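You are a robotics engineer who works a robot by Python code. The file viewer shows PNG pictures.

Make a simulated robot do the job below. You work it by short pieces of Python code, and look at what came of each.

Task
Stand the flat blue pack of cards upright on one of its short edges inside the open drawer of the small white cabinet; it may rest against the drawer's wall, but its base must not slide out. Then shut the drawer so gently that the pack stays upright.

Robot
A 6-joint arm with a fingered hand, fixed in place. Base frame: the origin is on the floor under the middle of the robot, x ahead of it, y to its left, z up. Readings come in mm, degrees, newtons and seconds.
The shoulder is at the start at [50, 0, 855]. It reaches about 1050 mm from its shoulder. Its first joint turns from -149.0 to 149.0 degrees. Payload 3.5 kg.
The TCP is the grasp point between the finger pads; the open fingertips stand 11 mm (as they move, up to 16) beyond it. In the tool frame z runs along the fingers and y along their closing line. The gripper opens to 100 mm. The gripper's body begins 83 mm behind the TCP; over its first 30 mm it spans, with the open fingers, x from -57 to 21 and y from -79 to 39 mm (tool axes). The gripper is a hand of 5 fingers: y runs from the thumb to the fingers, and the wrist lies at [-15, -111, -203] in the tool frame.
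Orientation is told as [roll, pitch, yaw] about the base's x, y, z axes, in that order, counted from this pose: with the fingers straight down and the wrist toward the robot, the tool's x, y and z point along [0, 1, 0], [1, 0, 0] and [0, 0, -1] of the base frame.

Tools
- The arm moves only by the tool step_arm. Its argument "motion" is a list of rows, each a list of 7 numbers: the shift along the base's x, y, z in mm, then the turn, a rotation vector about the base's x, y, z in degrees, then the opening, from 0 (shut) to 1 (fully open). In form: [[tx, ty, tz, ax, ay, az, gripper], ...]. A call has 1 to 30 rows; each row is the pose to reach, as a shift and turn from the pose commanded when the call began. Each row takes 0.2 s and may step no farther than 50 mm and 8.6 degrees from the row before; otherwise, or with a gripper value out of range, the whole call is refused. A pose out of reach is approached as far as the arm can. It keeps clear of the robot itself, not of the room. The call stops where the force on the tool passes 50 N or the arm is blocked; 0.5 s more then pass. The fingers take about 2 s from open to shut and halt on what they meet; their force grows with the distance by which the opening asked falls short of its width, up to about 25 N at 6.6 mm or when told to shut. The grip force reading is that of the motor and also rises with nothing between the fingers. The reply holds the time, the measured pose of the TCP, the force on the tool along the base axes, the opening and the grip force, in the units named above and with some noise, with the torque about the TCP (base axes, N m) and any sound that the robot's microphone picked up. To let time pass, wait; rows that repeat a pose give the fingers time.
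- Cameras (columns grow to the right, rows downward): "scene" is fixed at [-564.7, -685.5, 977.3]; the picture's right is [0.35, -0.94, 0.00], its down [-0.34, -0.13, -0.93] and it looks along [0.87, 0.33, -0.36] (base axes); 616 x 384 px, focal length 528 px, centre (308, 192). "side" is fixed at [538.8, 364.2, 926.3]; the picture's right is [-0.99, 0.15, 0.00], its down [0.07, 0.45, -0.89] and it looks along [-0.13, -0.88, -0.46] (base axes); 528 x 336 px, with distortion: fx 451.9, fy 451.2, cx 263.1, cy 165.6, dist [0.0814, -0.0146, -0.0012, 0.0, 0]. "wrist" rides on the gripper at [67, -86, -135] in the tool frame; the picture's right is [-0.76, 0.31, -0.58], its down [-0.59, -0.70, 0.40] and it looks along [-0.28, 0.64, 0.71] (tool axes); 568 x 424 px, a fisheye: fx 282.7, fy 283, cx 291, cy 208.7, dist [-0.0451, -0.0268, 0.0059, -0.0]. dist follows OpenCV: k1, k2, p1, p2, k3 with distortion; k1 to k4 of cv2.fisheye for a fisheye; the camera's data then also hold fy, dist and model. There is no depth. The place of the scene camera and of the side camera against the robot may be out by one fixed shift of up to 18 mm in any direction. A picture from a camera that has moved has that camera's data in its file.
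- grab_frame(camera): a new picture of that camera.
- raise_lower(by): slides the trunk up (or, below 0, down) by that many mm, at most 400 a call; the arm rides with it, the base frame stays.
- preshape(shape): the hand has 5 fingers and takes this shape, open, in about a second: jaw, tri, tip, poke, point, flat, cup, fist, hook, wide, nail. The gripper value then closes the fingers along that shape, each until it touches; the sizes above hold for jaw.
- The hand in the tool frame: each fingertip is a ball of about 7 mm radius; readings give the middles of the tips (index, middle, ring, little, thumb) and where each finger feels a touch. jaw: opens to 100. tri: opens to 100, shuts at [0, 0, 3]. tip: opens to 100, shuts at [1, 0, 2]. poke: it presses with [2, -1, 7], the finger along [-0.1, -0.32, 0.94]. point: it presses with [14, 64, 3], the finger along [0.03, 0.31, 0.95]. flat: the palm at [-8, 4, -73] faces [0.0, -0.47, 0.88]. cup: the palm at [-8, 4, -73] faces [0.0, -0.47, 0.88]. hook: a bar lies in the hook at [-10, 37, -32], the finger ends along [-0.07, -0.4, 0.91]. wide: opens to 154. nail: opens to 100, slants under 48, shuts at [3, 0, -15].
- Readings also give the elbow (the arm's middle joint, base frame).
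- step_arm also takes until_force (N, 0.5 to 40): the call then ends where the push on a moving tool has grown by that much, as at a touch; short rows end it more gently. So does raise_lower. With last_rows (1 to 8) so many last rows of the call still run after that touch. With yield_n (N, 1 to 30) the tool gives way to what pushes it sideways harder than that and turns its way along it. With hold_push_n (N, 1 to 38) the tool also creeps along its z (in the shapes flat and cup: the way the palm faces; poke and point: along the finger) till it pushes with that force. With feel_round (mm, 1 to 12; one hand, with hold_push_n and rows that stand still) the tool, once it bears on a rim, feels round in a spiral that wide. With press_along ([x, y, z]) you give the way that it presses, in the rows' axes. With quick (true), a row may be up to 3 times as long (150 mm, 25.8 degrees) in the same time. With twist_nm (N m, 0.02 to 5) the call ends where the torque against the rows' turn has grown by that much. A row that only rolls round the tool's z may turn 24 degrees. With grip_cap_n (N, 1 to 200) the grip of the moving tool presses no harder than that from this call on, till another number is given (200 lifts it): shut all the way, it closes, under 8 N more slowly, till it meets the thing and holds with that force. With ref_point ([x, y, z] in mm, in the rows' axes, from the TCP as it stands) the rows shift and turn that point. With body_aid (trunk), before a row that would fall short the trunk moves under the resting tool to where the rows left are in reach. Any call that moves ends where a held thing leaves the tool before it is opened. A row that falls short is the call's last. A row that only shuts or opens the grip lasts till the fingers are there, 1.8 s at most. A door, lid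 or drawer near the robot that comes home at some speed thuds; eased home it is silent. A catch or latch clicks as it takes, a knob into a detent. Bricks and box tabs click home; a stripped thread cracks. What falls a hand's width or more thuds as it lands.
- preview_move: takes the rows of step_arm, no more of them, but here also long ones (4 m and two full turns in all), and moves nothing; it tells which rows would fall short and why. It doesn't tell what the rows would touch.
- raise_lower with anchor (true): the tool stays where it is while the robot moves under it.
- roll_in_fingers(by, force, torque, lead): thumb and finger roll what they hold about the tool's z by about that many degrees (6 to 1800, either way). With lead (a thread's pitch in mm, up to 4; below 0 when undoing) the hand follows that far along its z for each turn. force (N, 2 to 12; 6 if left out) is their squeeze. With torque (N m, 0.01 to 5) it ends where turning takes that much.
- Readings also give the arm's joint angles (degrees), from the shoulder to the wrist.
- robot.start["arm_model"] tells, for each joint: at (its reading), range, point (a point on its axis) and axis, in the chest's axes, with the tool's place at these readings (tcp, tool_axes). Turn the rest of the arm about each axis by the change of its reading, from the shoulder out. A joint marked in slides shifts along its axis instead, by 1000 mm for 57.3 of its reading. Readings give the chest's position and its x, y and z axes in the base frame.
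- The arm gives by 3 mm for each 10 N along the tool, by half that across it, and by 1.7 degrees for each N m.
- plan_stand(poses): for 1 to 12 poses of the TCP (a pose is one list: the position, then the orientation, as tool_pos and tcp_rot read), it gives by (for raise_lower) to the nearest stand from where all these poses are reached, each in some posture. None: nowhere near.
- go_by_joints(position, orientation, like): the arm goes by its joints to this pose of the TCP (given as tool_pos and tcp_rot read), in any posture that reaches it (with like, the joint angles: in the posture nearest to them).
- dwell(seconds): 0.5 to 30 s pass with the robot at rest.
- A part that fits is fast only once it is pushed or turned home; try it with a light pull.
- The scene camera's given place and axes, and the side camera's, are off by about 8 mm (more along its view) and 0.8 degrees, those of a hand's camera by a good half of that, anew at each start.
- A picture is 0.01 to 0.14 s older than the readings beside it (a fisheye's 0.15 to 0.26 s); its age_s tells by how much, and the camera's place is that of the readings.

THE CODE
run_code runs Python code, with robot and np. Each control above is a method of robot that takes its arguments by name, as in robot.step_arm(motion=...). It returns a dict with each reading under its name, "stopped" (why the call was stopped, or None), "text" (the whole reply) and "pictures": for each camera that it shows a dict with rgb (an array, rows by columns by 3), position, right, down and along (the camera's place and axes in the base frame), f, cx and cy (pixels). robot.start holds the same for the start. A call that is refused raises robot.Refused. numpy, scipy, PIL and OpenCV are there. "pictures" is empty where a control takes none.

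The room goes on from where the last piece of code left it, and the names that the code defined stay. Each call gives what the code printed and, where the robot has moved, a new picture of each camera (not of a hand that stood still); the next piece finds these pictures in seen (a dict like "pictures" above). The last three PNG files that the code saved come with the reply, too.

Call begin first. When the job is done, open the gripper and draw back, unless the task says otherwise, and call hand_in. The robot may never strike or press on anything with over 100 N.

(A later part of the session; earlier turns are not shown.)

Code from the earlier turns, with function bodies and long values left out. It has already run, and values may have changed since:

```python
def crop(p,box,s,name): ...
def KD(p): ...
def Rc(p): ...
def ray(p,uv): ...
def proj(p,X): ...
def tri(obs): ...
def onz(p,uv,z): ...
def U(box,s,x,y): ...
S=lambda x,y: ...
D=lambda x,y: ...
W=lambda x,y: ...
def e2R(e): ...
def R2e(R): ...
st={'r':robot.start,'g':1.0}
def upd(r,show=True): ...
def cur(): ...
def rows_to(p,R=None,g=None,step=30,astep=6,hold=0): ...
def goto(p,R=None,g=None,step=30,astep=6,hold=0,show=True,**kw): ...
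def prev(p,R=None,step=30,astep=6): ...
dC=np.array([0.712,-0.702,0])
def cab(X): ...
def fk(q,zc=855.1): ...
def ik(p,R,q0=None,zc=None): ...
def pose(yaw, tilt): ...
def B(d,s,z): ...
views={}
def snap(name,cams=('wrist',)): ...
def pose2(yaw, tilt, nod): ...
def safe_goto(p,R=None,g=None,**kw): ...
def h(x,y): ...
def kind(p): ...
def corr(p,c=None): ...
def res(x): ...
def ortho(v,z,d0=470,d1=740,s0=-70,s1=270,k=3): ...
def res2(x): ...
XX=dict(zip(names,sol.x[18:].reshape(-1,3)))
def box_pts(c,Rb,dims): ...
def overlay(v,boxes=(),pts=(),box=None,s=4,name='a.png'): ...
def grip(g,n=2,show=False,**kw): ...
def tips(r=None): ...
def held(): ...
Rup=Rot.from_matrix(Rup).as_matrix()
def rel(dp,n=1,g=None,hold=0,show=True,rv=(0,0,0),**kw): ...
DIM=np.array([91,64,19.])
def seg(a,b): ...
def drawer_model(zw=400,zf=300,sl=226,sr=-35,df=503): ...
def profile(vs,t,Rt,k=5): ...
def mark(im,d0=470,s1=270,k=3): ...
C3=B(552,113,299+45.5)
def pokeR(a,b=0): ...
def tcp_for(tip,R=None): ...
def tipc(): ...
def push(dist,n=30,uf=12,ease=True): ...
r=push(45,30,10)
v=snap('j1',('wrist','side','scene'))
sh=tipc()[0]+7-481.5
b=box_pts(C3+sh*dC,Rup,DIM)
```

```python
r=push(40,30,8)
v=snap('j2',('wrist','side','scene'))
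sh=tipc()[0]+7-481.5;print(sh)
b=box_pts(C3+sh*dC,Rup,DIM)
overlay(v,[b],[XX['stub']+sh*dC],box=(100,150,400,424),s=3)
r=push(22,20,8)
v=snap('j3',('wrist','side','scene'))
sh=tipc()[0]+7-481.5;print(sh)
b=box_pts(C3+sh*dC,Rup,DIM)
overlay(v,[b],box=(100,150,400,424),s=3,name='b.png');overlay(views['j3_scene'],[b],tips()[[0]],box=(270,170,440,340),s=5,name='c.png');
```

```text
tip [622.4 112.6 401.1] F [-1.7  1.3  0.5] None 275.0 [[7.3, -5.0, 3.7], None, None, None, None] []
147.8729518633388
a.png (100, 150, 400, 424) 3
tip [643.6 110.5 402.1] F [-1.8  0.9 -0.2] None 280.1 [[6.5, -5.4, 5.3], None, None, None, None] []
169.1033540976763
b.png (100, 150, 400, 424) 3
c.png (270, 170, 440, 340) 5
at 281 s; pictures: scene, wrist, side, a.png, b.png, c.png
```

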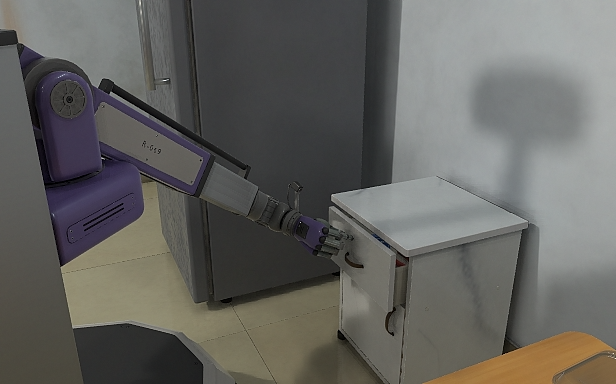

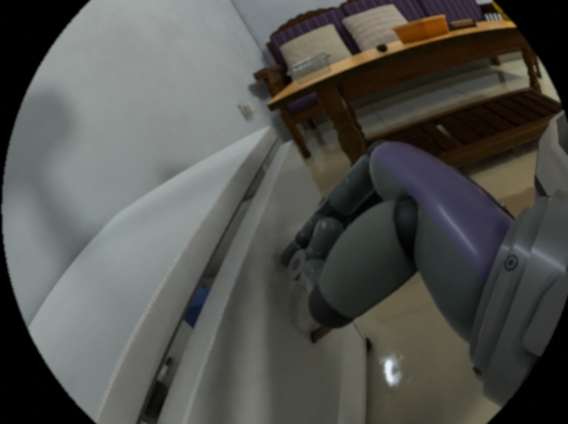

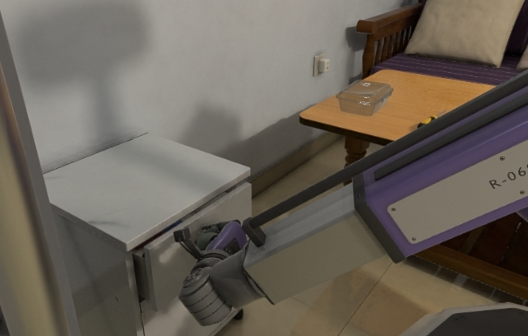

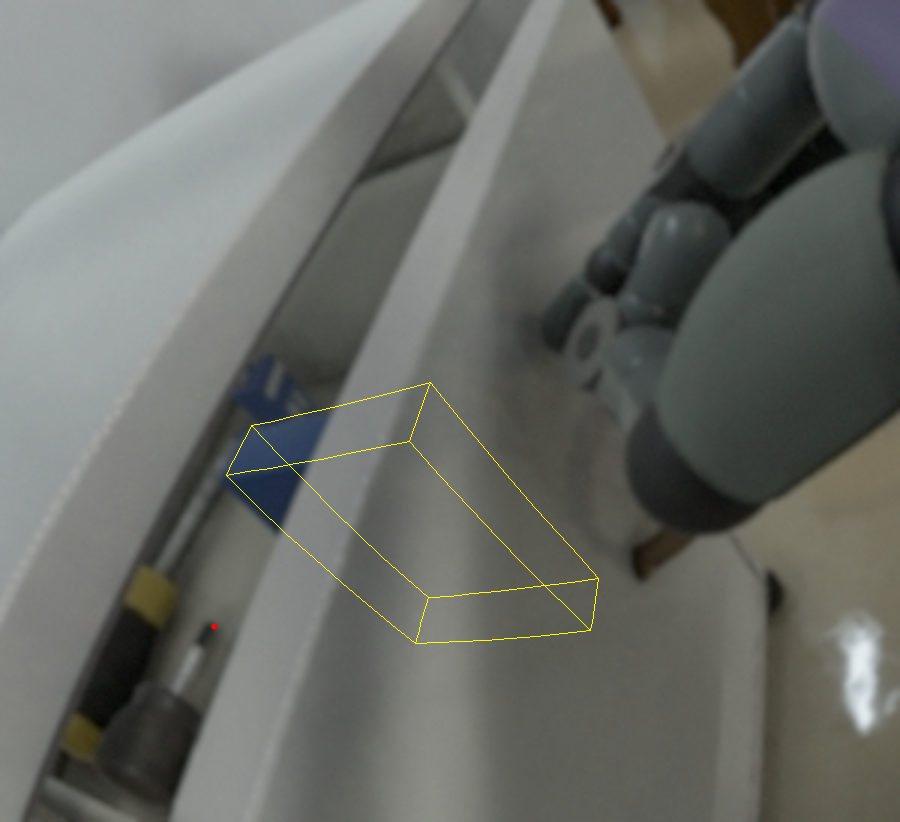

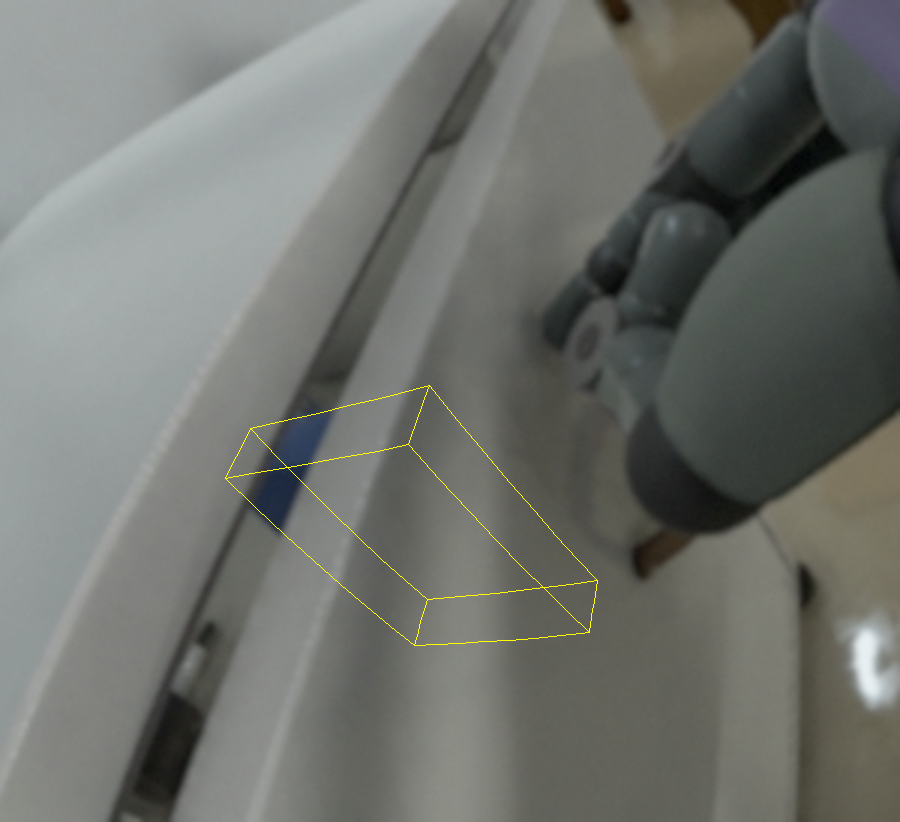

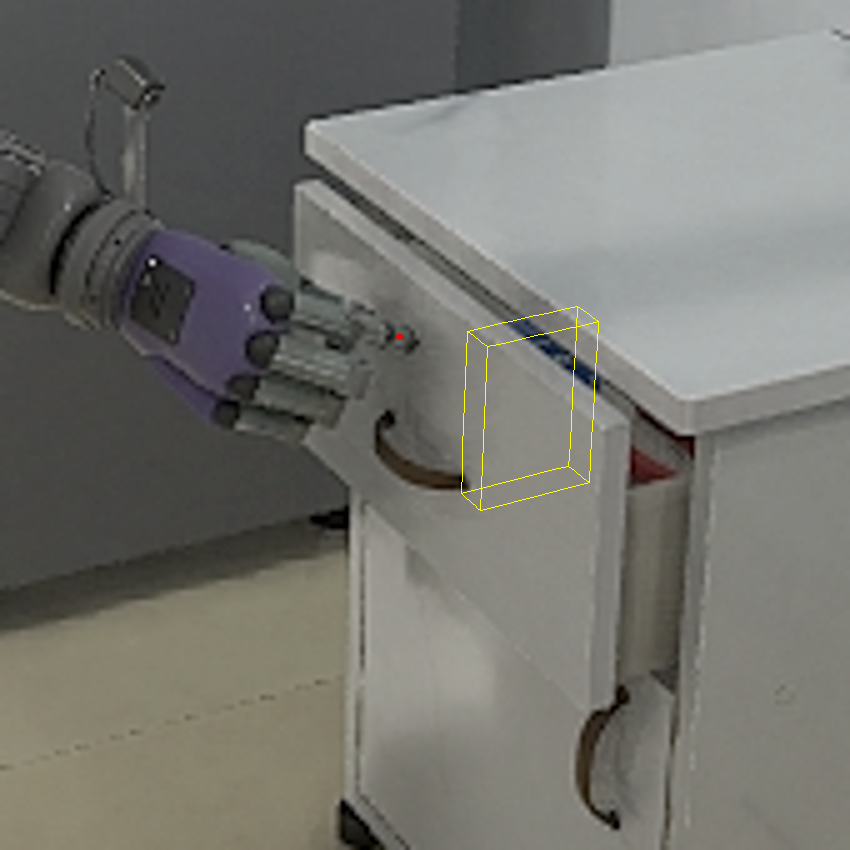

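```python
r=push(24,30,5)
v=snap('j4',('wrist','scene'))
crop(views['j4_scene'],(300,180,440,340),6,'a.png')
if not r['stopped']:
    r=push(18,30,4,ease=False)
r=upd(robot.dwell(seconds=1),False);print(r['text'],cab(r['mean force']),tipc())
v=snap('j5',('wrist','scene','side'))
crop(views['j5_scene'],(300,180,440,340),6,'b.png');crop(views['j5_side'],(100,150,280,336),5,'c.png')
```

```text
tip [668.  109.6 399. ] F [-2.2  0.5  0.7] None 286.7 [[7.9, -1.7, 5.7], None, None, None, None] []
tip [685.  109.9 400.5] F [-3.  -0.1  0.7] None 293.6 [[7.2, -3.0, 5.6], None, None, None, None] []
time_s: 294.6
tool_pos: [560.5, -407.0, 396.5]
tcp_rot: [69.5, -8.8, -151.3]
ft_force: [-2.4, 1.0, 0.2]
mean force: [-1.35, 1.22, 0.48]
wrist_torque: [-0.02, 0.0, -0.01]
finger_gap: 0.2
gripper_force: 0.0
shape: poke
fingertips: [[3.7, -5.3, -2.9], [-8.8, -11.3, -31.1], [-24.0, -17.6, -40.2], [-34.2, -15.2, -47.5], [5.5, -3.9, -38.9]]
touch: [[6.7, -3.1, 4.8], -, -, -, -]
joint angles: [19.1, 55.5, 0.0, 10.8, 94.7, 77.9, 13.7]
elbow: [491.1, -155.2, 491.8]
trunk travel left (down, up): [-308.0, 402.0]
chest position: [0.9, -0.2, 814.4]
chest axes: [[1.0, 0.0, -0.0005], [0.0, 1.0, -0.0002], [0.0005, 0.0002, 1.0]] [-1.8 -0.1  0.5] [685.1 109.8 400.1]
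at 295 s; pictures: scene, wrist, side, a.png, b.png, c.png
```

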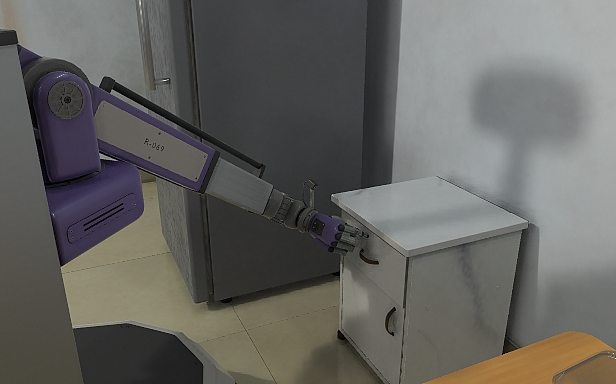

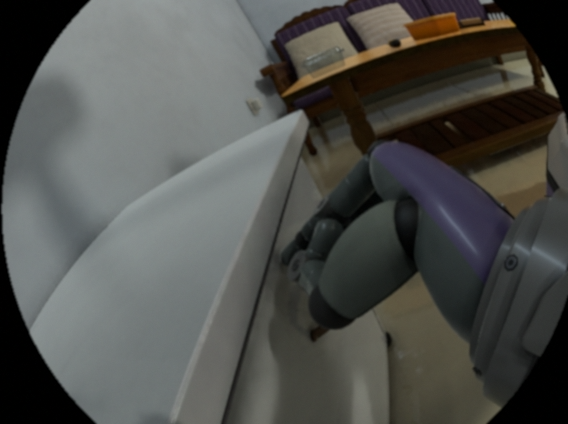

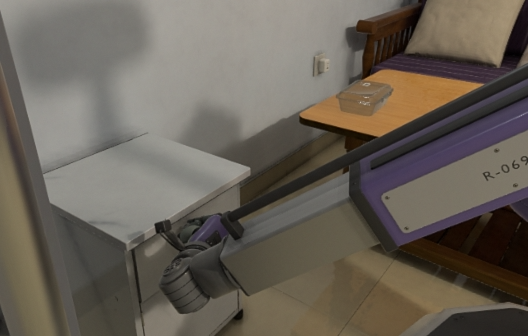

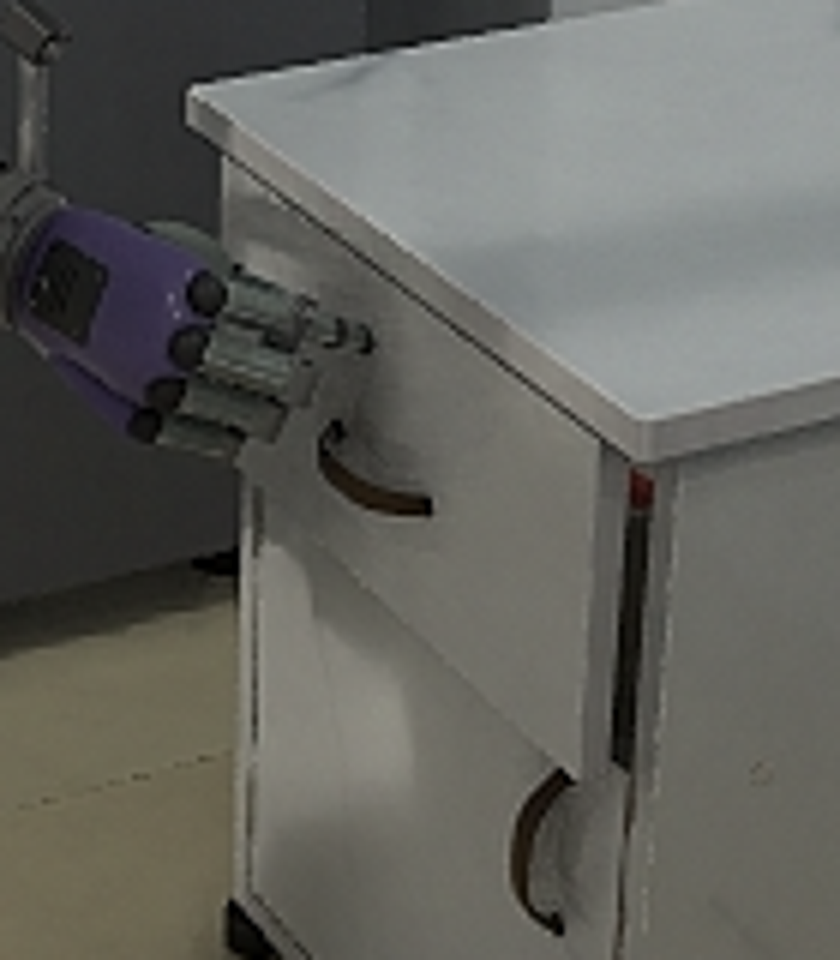

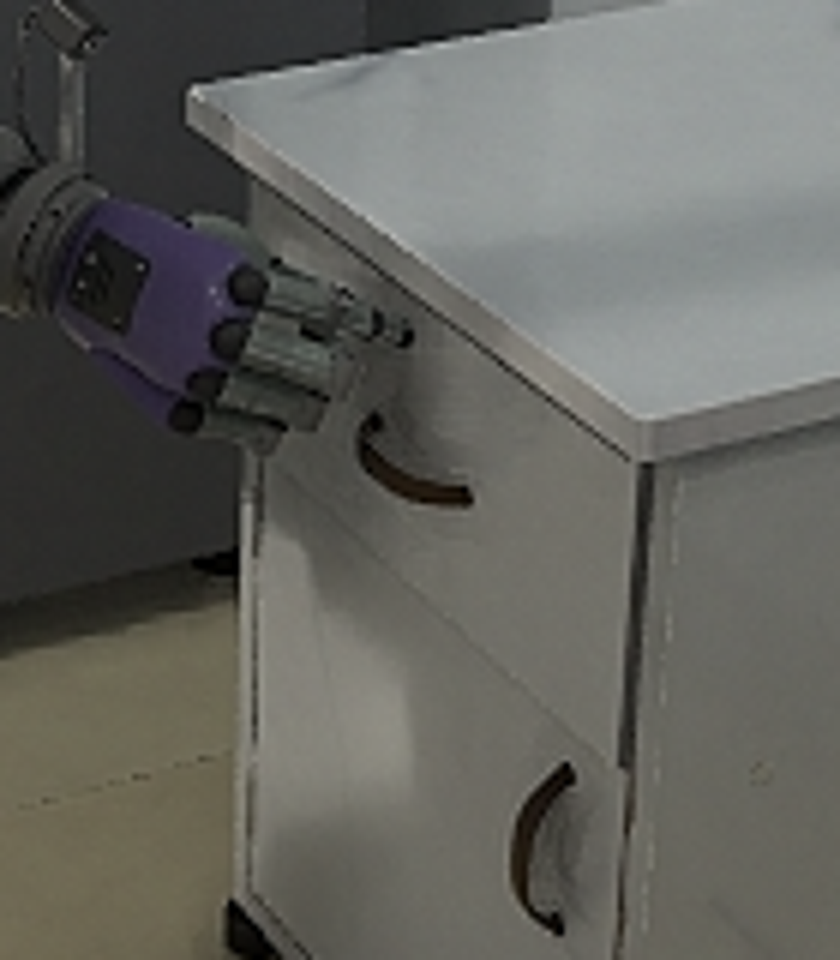

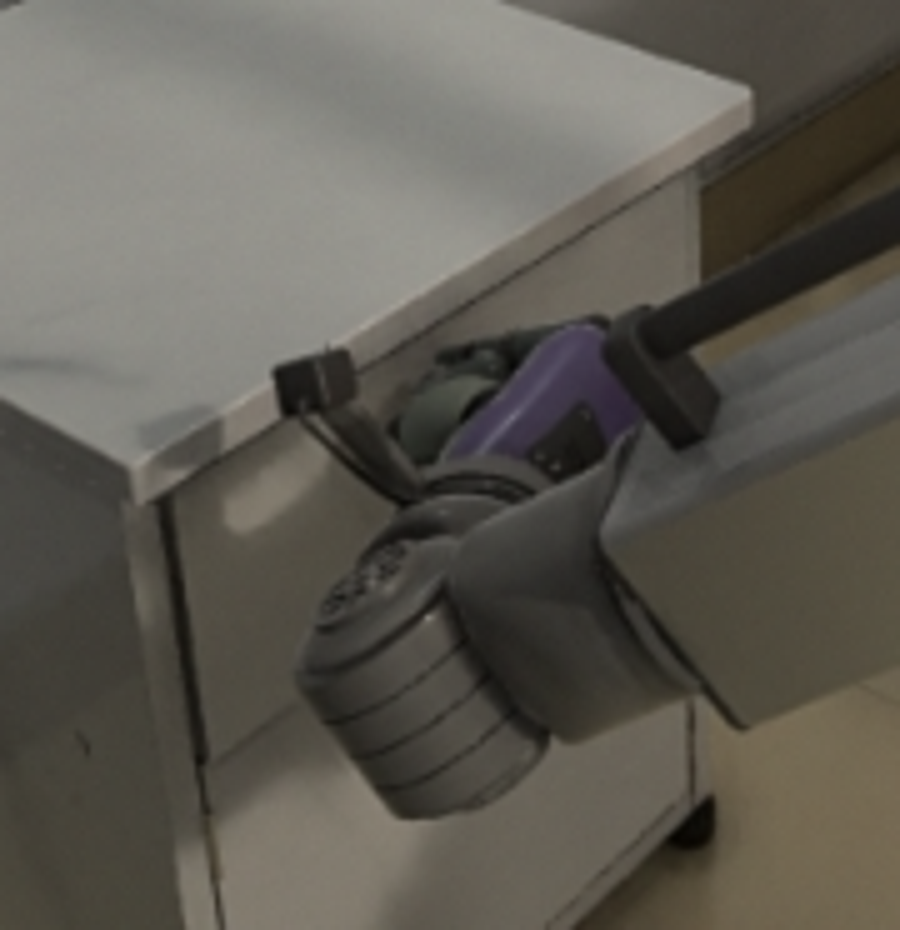

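```python
r=push(12,30,4,ease=False)
r=upd(robot.dwell(seconds=1),False);print(r['text'],cab(r['mean force']),tipc())
v=snap('j6',('wrist','scene','side'))
crop(views['j6_scene'],(300,180,440,340),6,'b.png');crop(views['j6_side'],(100,150,280,336),5,'c.png')
```

```text
tip [691.1 109.6 399.6] F [ 0.2 -0.1 -0.3] stopped in row 17: the force on the tool changed by as much as was asked; the commanded pose now lies on the row's line, as far along as the tool got 298.9 [[7.4, -4.5, 5.3], None, None, None, None] []
time_s: 299.9
tool_pos: [564.4, -412.5, 395.9]
tcp_rot: [69.5, -8.8, -151.3]
ft_force: [-1.0, -0.3, 0.4]
mean force: [-0.34, 0.44, 0.13]
wrist_torque: [0.0, -0.01, -0.02]
finger_gap: 0.2
gripper_force: 0.0
shape: poke
fingertips: [[4.5, -3.8, -3.5], [-8.8, -11.3, -31.1], [-24.0, -17.6, -40.2], [-34.2, -15.2, -47.5], [5.5, -3.9, -38.9]]
touch: [[6.1, -2.0, 6.3], -, -, -, -]
joint angles: [19.3, 55.7, 0.0, 11.0, 94.7, 77.7, 13.4]
elbow: [492.3, -157.9, 491.9]
trunk travel left (down, up): [-310.0, 400.0]
chest position: [1.0, -0.3, 814.4]
chest axes: [[1.0, 0.0, -0.0006], [0.0, 1.0, -0.0001], [0.0006, 0.0001, 1.0]] [-0.6  0.1  0.1] [691.1 107.4 400.7]
at 300 s; pictures: scene, wrist, side, b.png, c.png
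```

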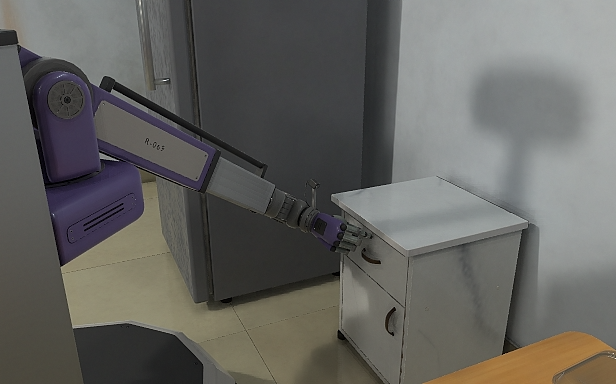

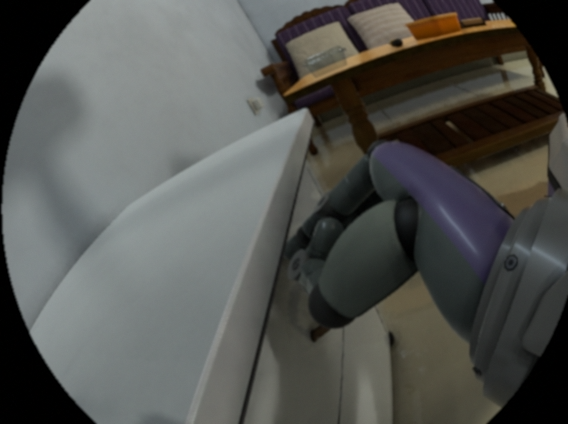

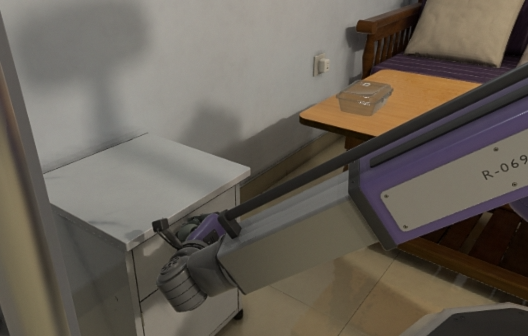

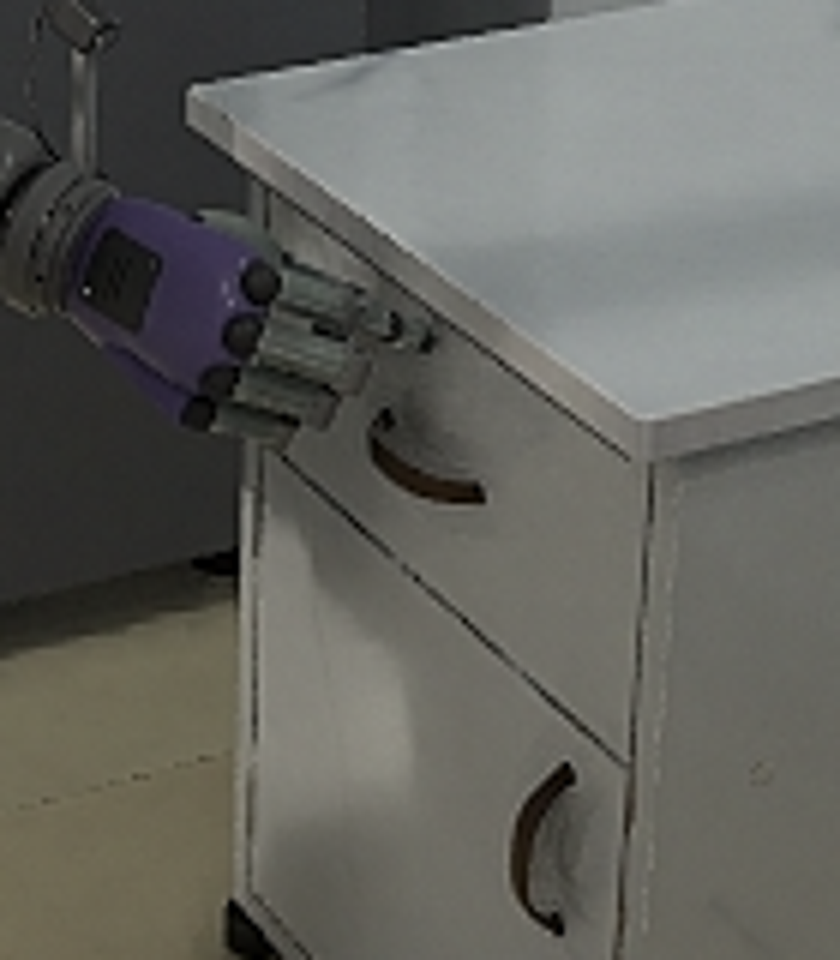

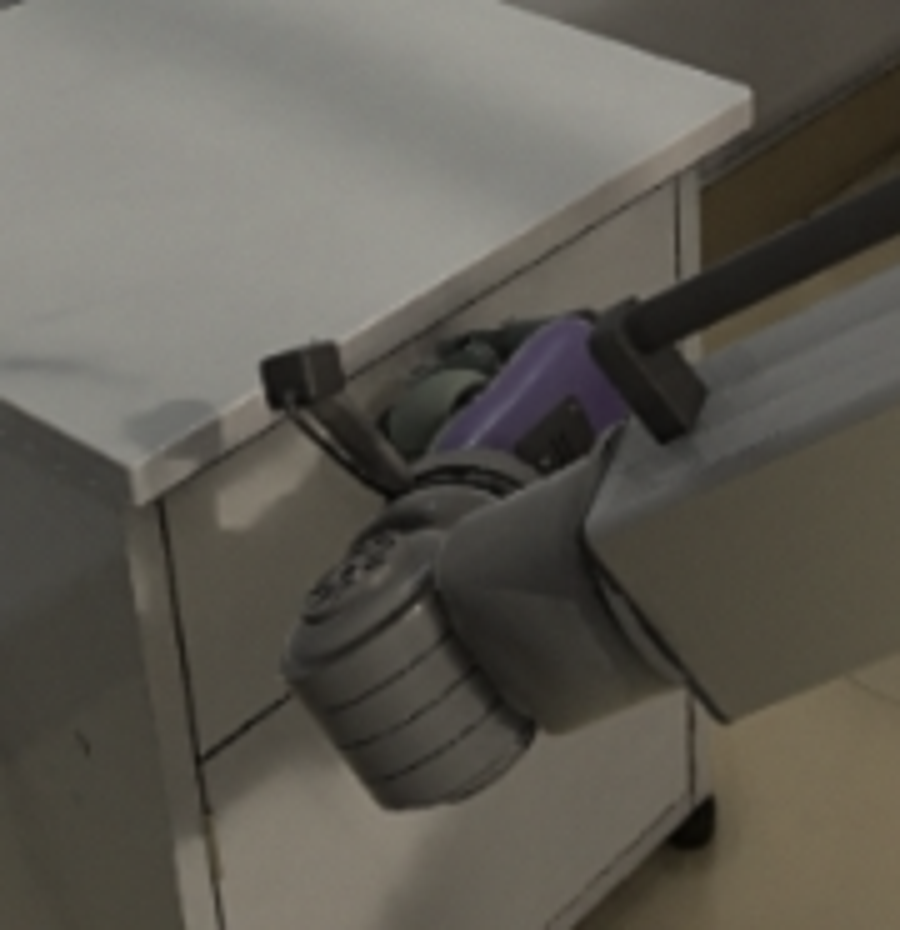

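```python
r=push(4,12,7,ease=False)
r=upd(robot.dwell(seconds=0.5),False);print(cab(r['mean force']),tipc())
rel(-25*dC,8)
p,R=cur()
safe_goto(p-90*dC+[0,0,20],None,step=12)
upd(robot.raise_lower(by=170))
r=upd(robot.preshape(shape='jaw'),False)
r=grip(1.0,3,True,grip_cap_n=200)
upd(robot.dwell(seconds=3),False);print(st['r']['text'])
v=snap('k0',('wrist','scene','side'))
crop(views['k0_scene'],(300,160,540,384),4,'b.png');crop(views['k0_side'],(30,110,290,336),4,'c.png')
```

```text
tip [692.5 101.3 397.6] F [-1.4 -0.7  1. ] stopped in row 8: the force on the tool changed by as much as was asked; the commanded pose now lies on the row's line, as far along as the tool got 302.6 [[4.9, 5.6, 8.3], None, None, None, None] []
[-1.3 -0.1  0.6] [692.5 101.3 397.6]
{'stopped': None, 'time_s': 305.0, 'tool_pos': [547.8, -394.7, 395.8], 'tcp_rot': [69.4, -8.7, -151.1], 'ft_force': [0.4, -0.3, 0.1], 'wrist_torque': [0.01, 0.01, -0.01], 'finger_gap': 0.2, 'gripper_force': 0.1, 'joint angles': [18.2, 54.7, 0.0, 10.0, 95.0, 78.5, 14.6], 'trunk travel left (down, up)': [-309.0, 401.0]}
{'stopped': None, 'time_s': 307.0, 'tool_pos': [482.6, -331.3, 417.6], 'tcp_rot': [69.4, -8.7, -151.0], 'ft_force': [-0.2, -0.1, 0.1], 'wrist_torque': [0.01, -0.01, -0.02], 'finger_gap': 0.2, 'gripper_force': 0.0, 'joint angles': [13.1, 51.8, 0.0, 5.6, 97.5, 82.2, 17.9], 'trunk travel left (down, up)': [-309.0, 401.0]}
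{'stopped': None, 'time_s': 309.6, 'tool_pos': [482.8, -331.3, 587.6], 'tcp_rot': [69.5, -8.8, -151.2], 'ft_force': [0.0, 0.3, 0.6], 'wrist_torque': [-0.02, -0.02, 0.01], 'finger_gap': 0.2, 'gripper_force': 0.0, 'joint angles': [13.1, 51.8, 0.0, 5.7, 97.6, 82.3, 17.9], 'trunk travel left (down, up)': [-479.0, 231.0]}
{'stopped': None, 'time_s': 311.4, 'tool_pos': [482.8, -331.3, 587.9], 'tcp_rot': [69.5, -8.8, -151.2], 'ft_force': [0.4, 0.3, -0.9], 'wrist_torque': [-0.01, 0.01, -0.01], 'finger_gap': 99.8, 'gripper_force': 0.1, 'joint angles': [13.1, 51.8, 0.0, 5.7, 97.6, 82.3, 17.9], 'trunk travel left (down, up)': [-479.0, 231.0]}
time_s: 314.4
tool_pos: [482.8, -331.3, 588.0]
tcp_rot: [69.5, -8.8, -151.2]
ft_force: [-0.6, 1.1, 0.4]
mean force: [0.04, 0.03, -0.05]
wrist_torque: [0.0, 0.04, 0.03]
finger_gap: 99.8
gripper_force: 0.0
shape: jaw
fingertips: [[5.9, 55.5, 0.3], [-11.1, 57.1, 3.8], [-27.9, 57.2, 0.3], [-43.0, 53.7, -21.5], [0.0, -57.4, 3.1]]
joint angles: [13.1, 51.8, 0.0, 5.7, 97.6, 82.3, 17.9]
elbow: [417.6, -87.1, 690.4]
trunk travel left (down, up): [-479.0, 231.0]
chest position: [0.1, 0.2, 983.5]
chest axes: [[1.0, 0.0, -0.0004], [0.0, 1.0, -0.0003], [0.0004, 0.0003, 1.0]]
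at 315 s; pictures: scene, wrist, side, b.png, c.png
```

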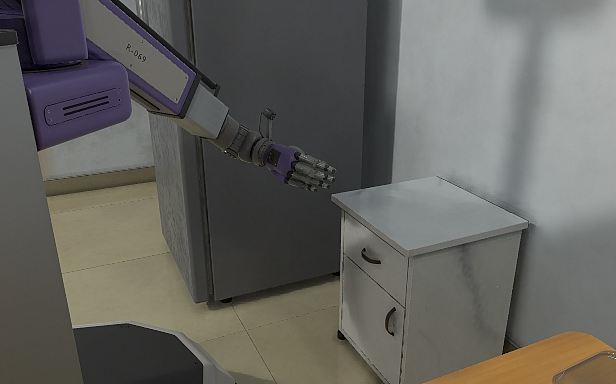

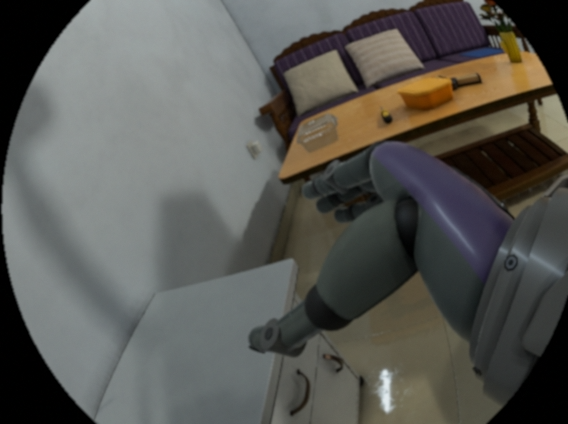

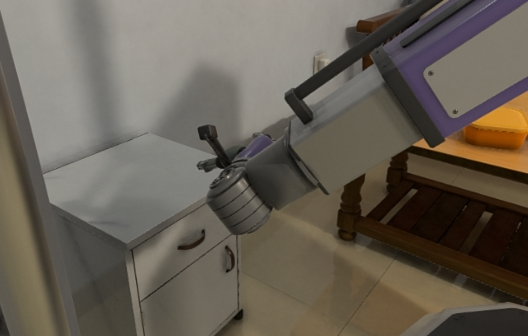

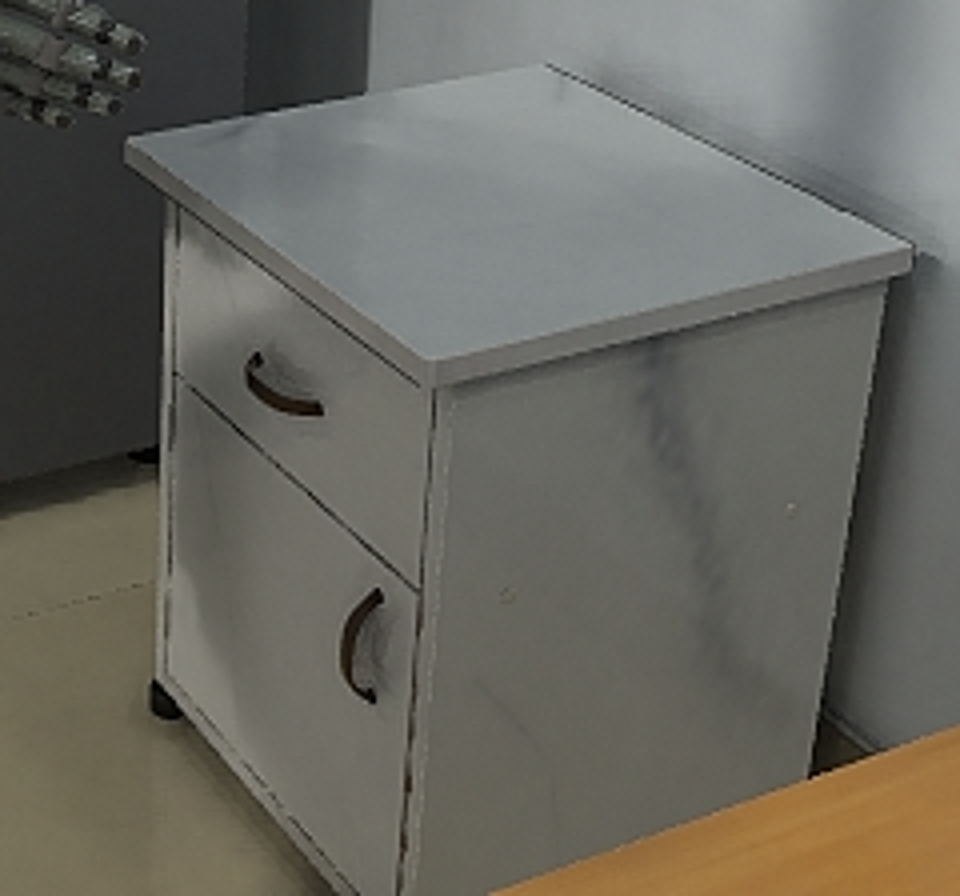

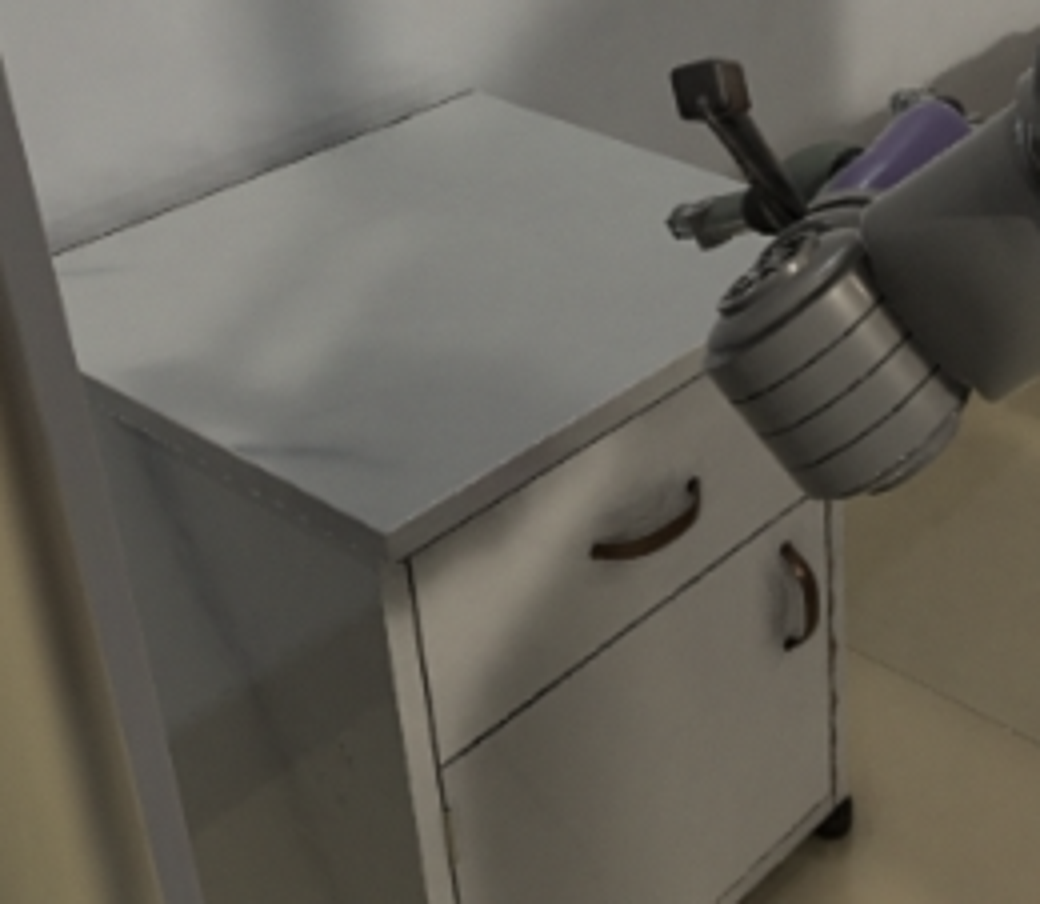

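Request:
hand_in()

```text
Handed in.
```

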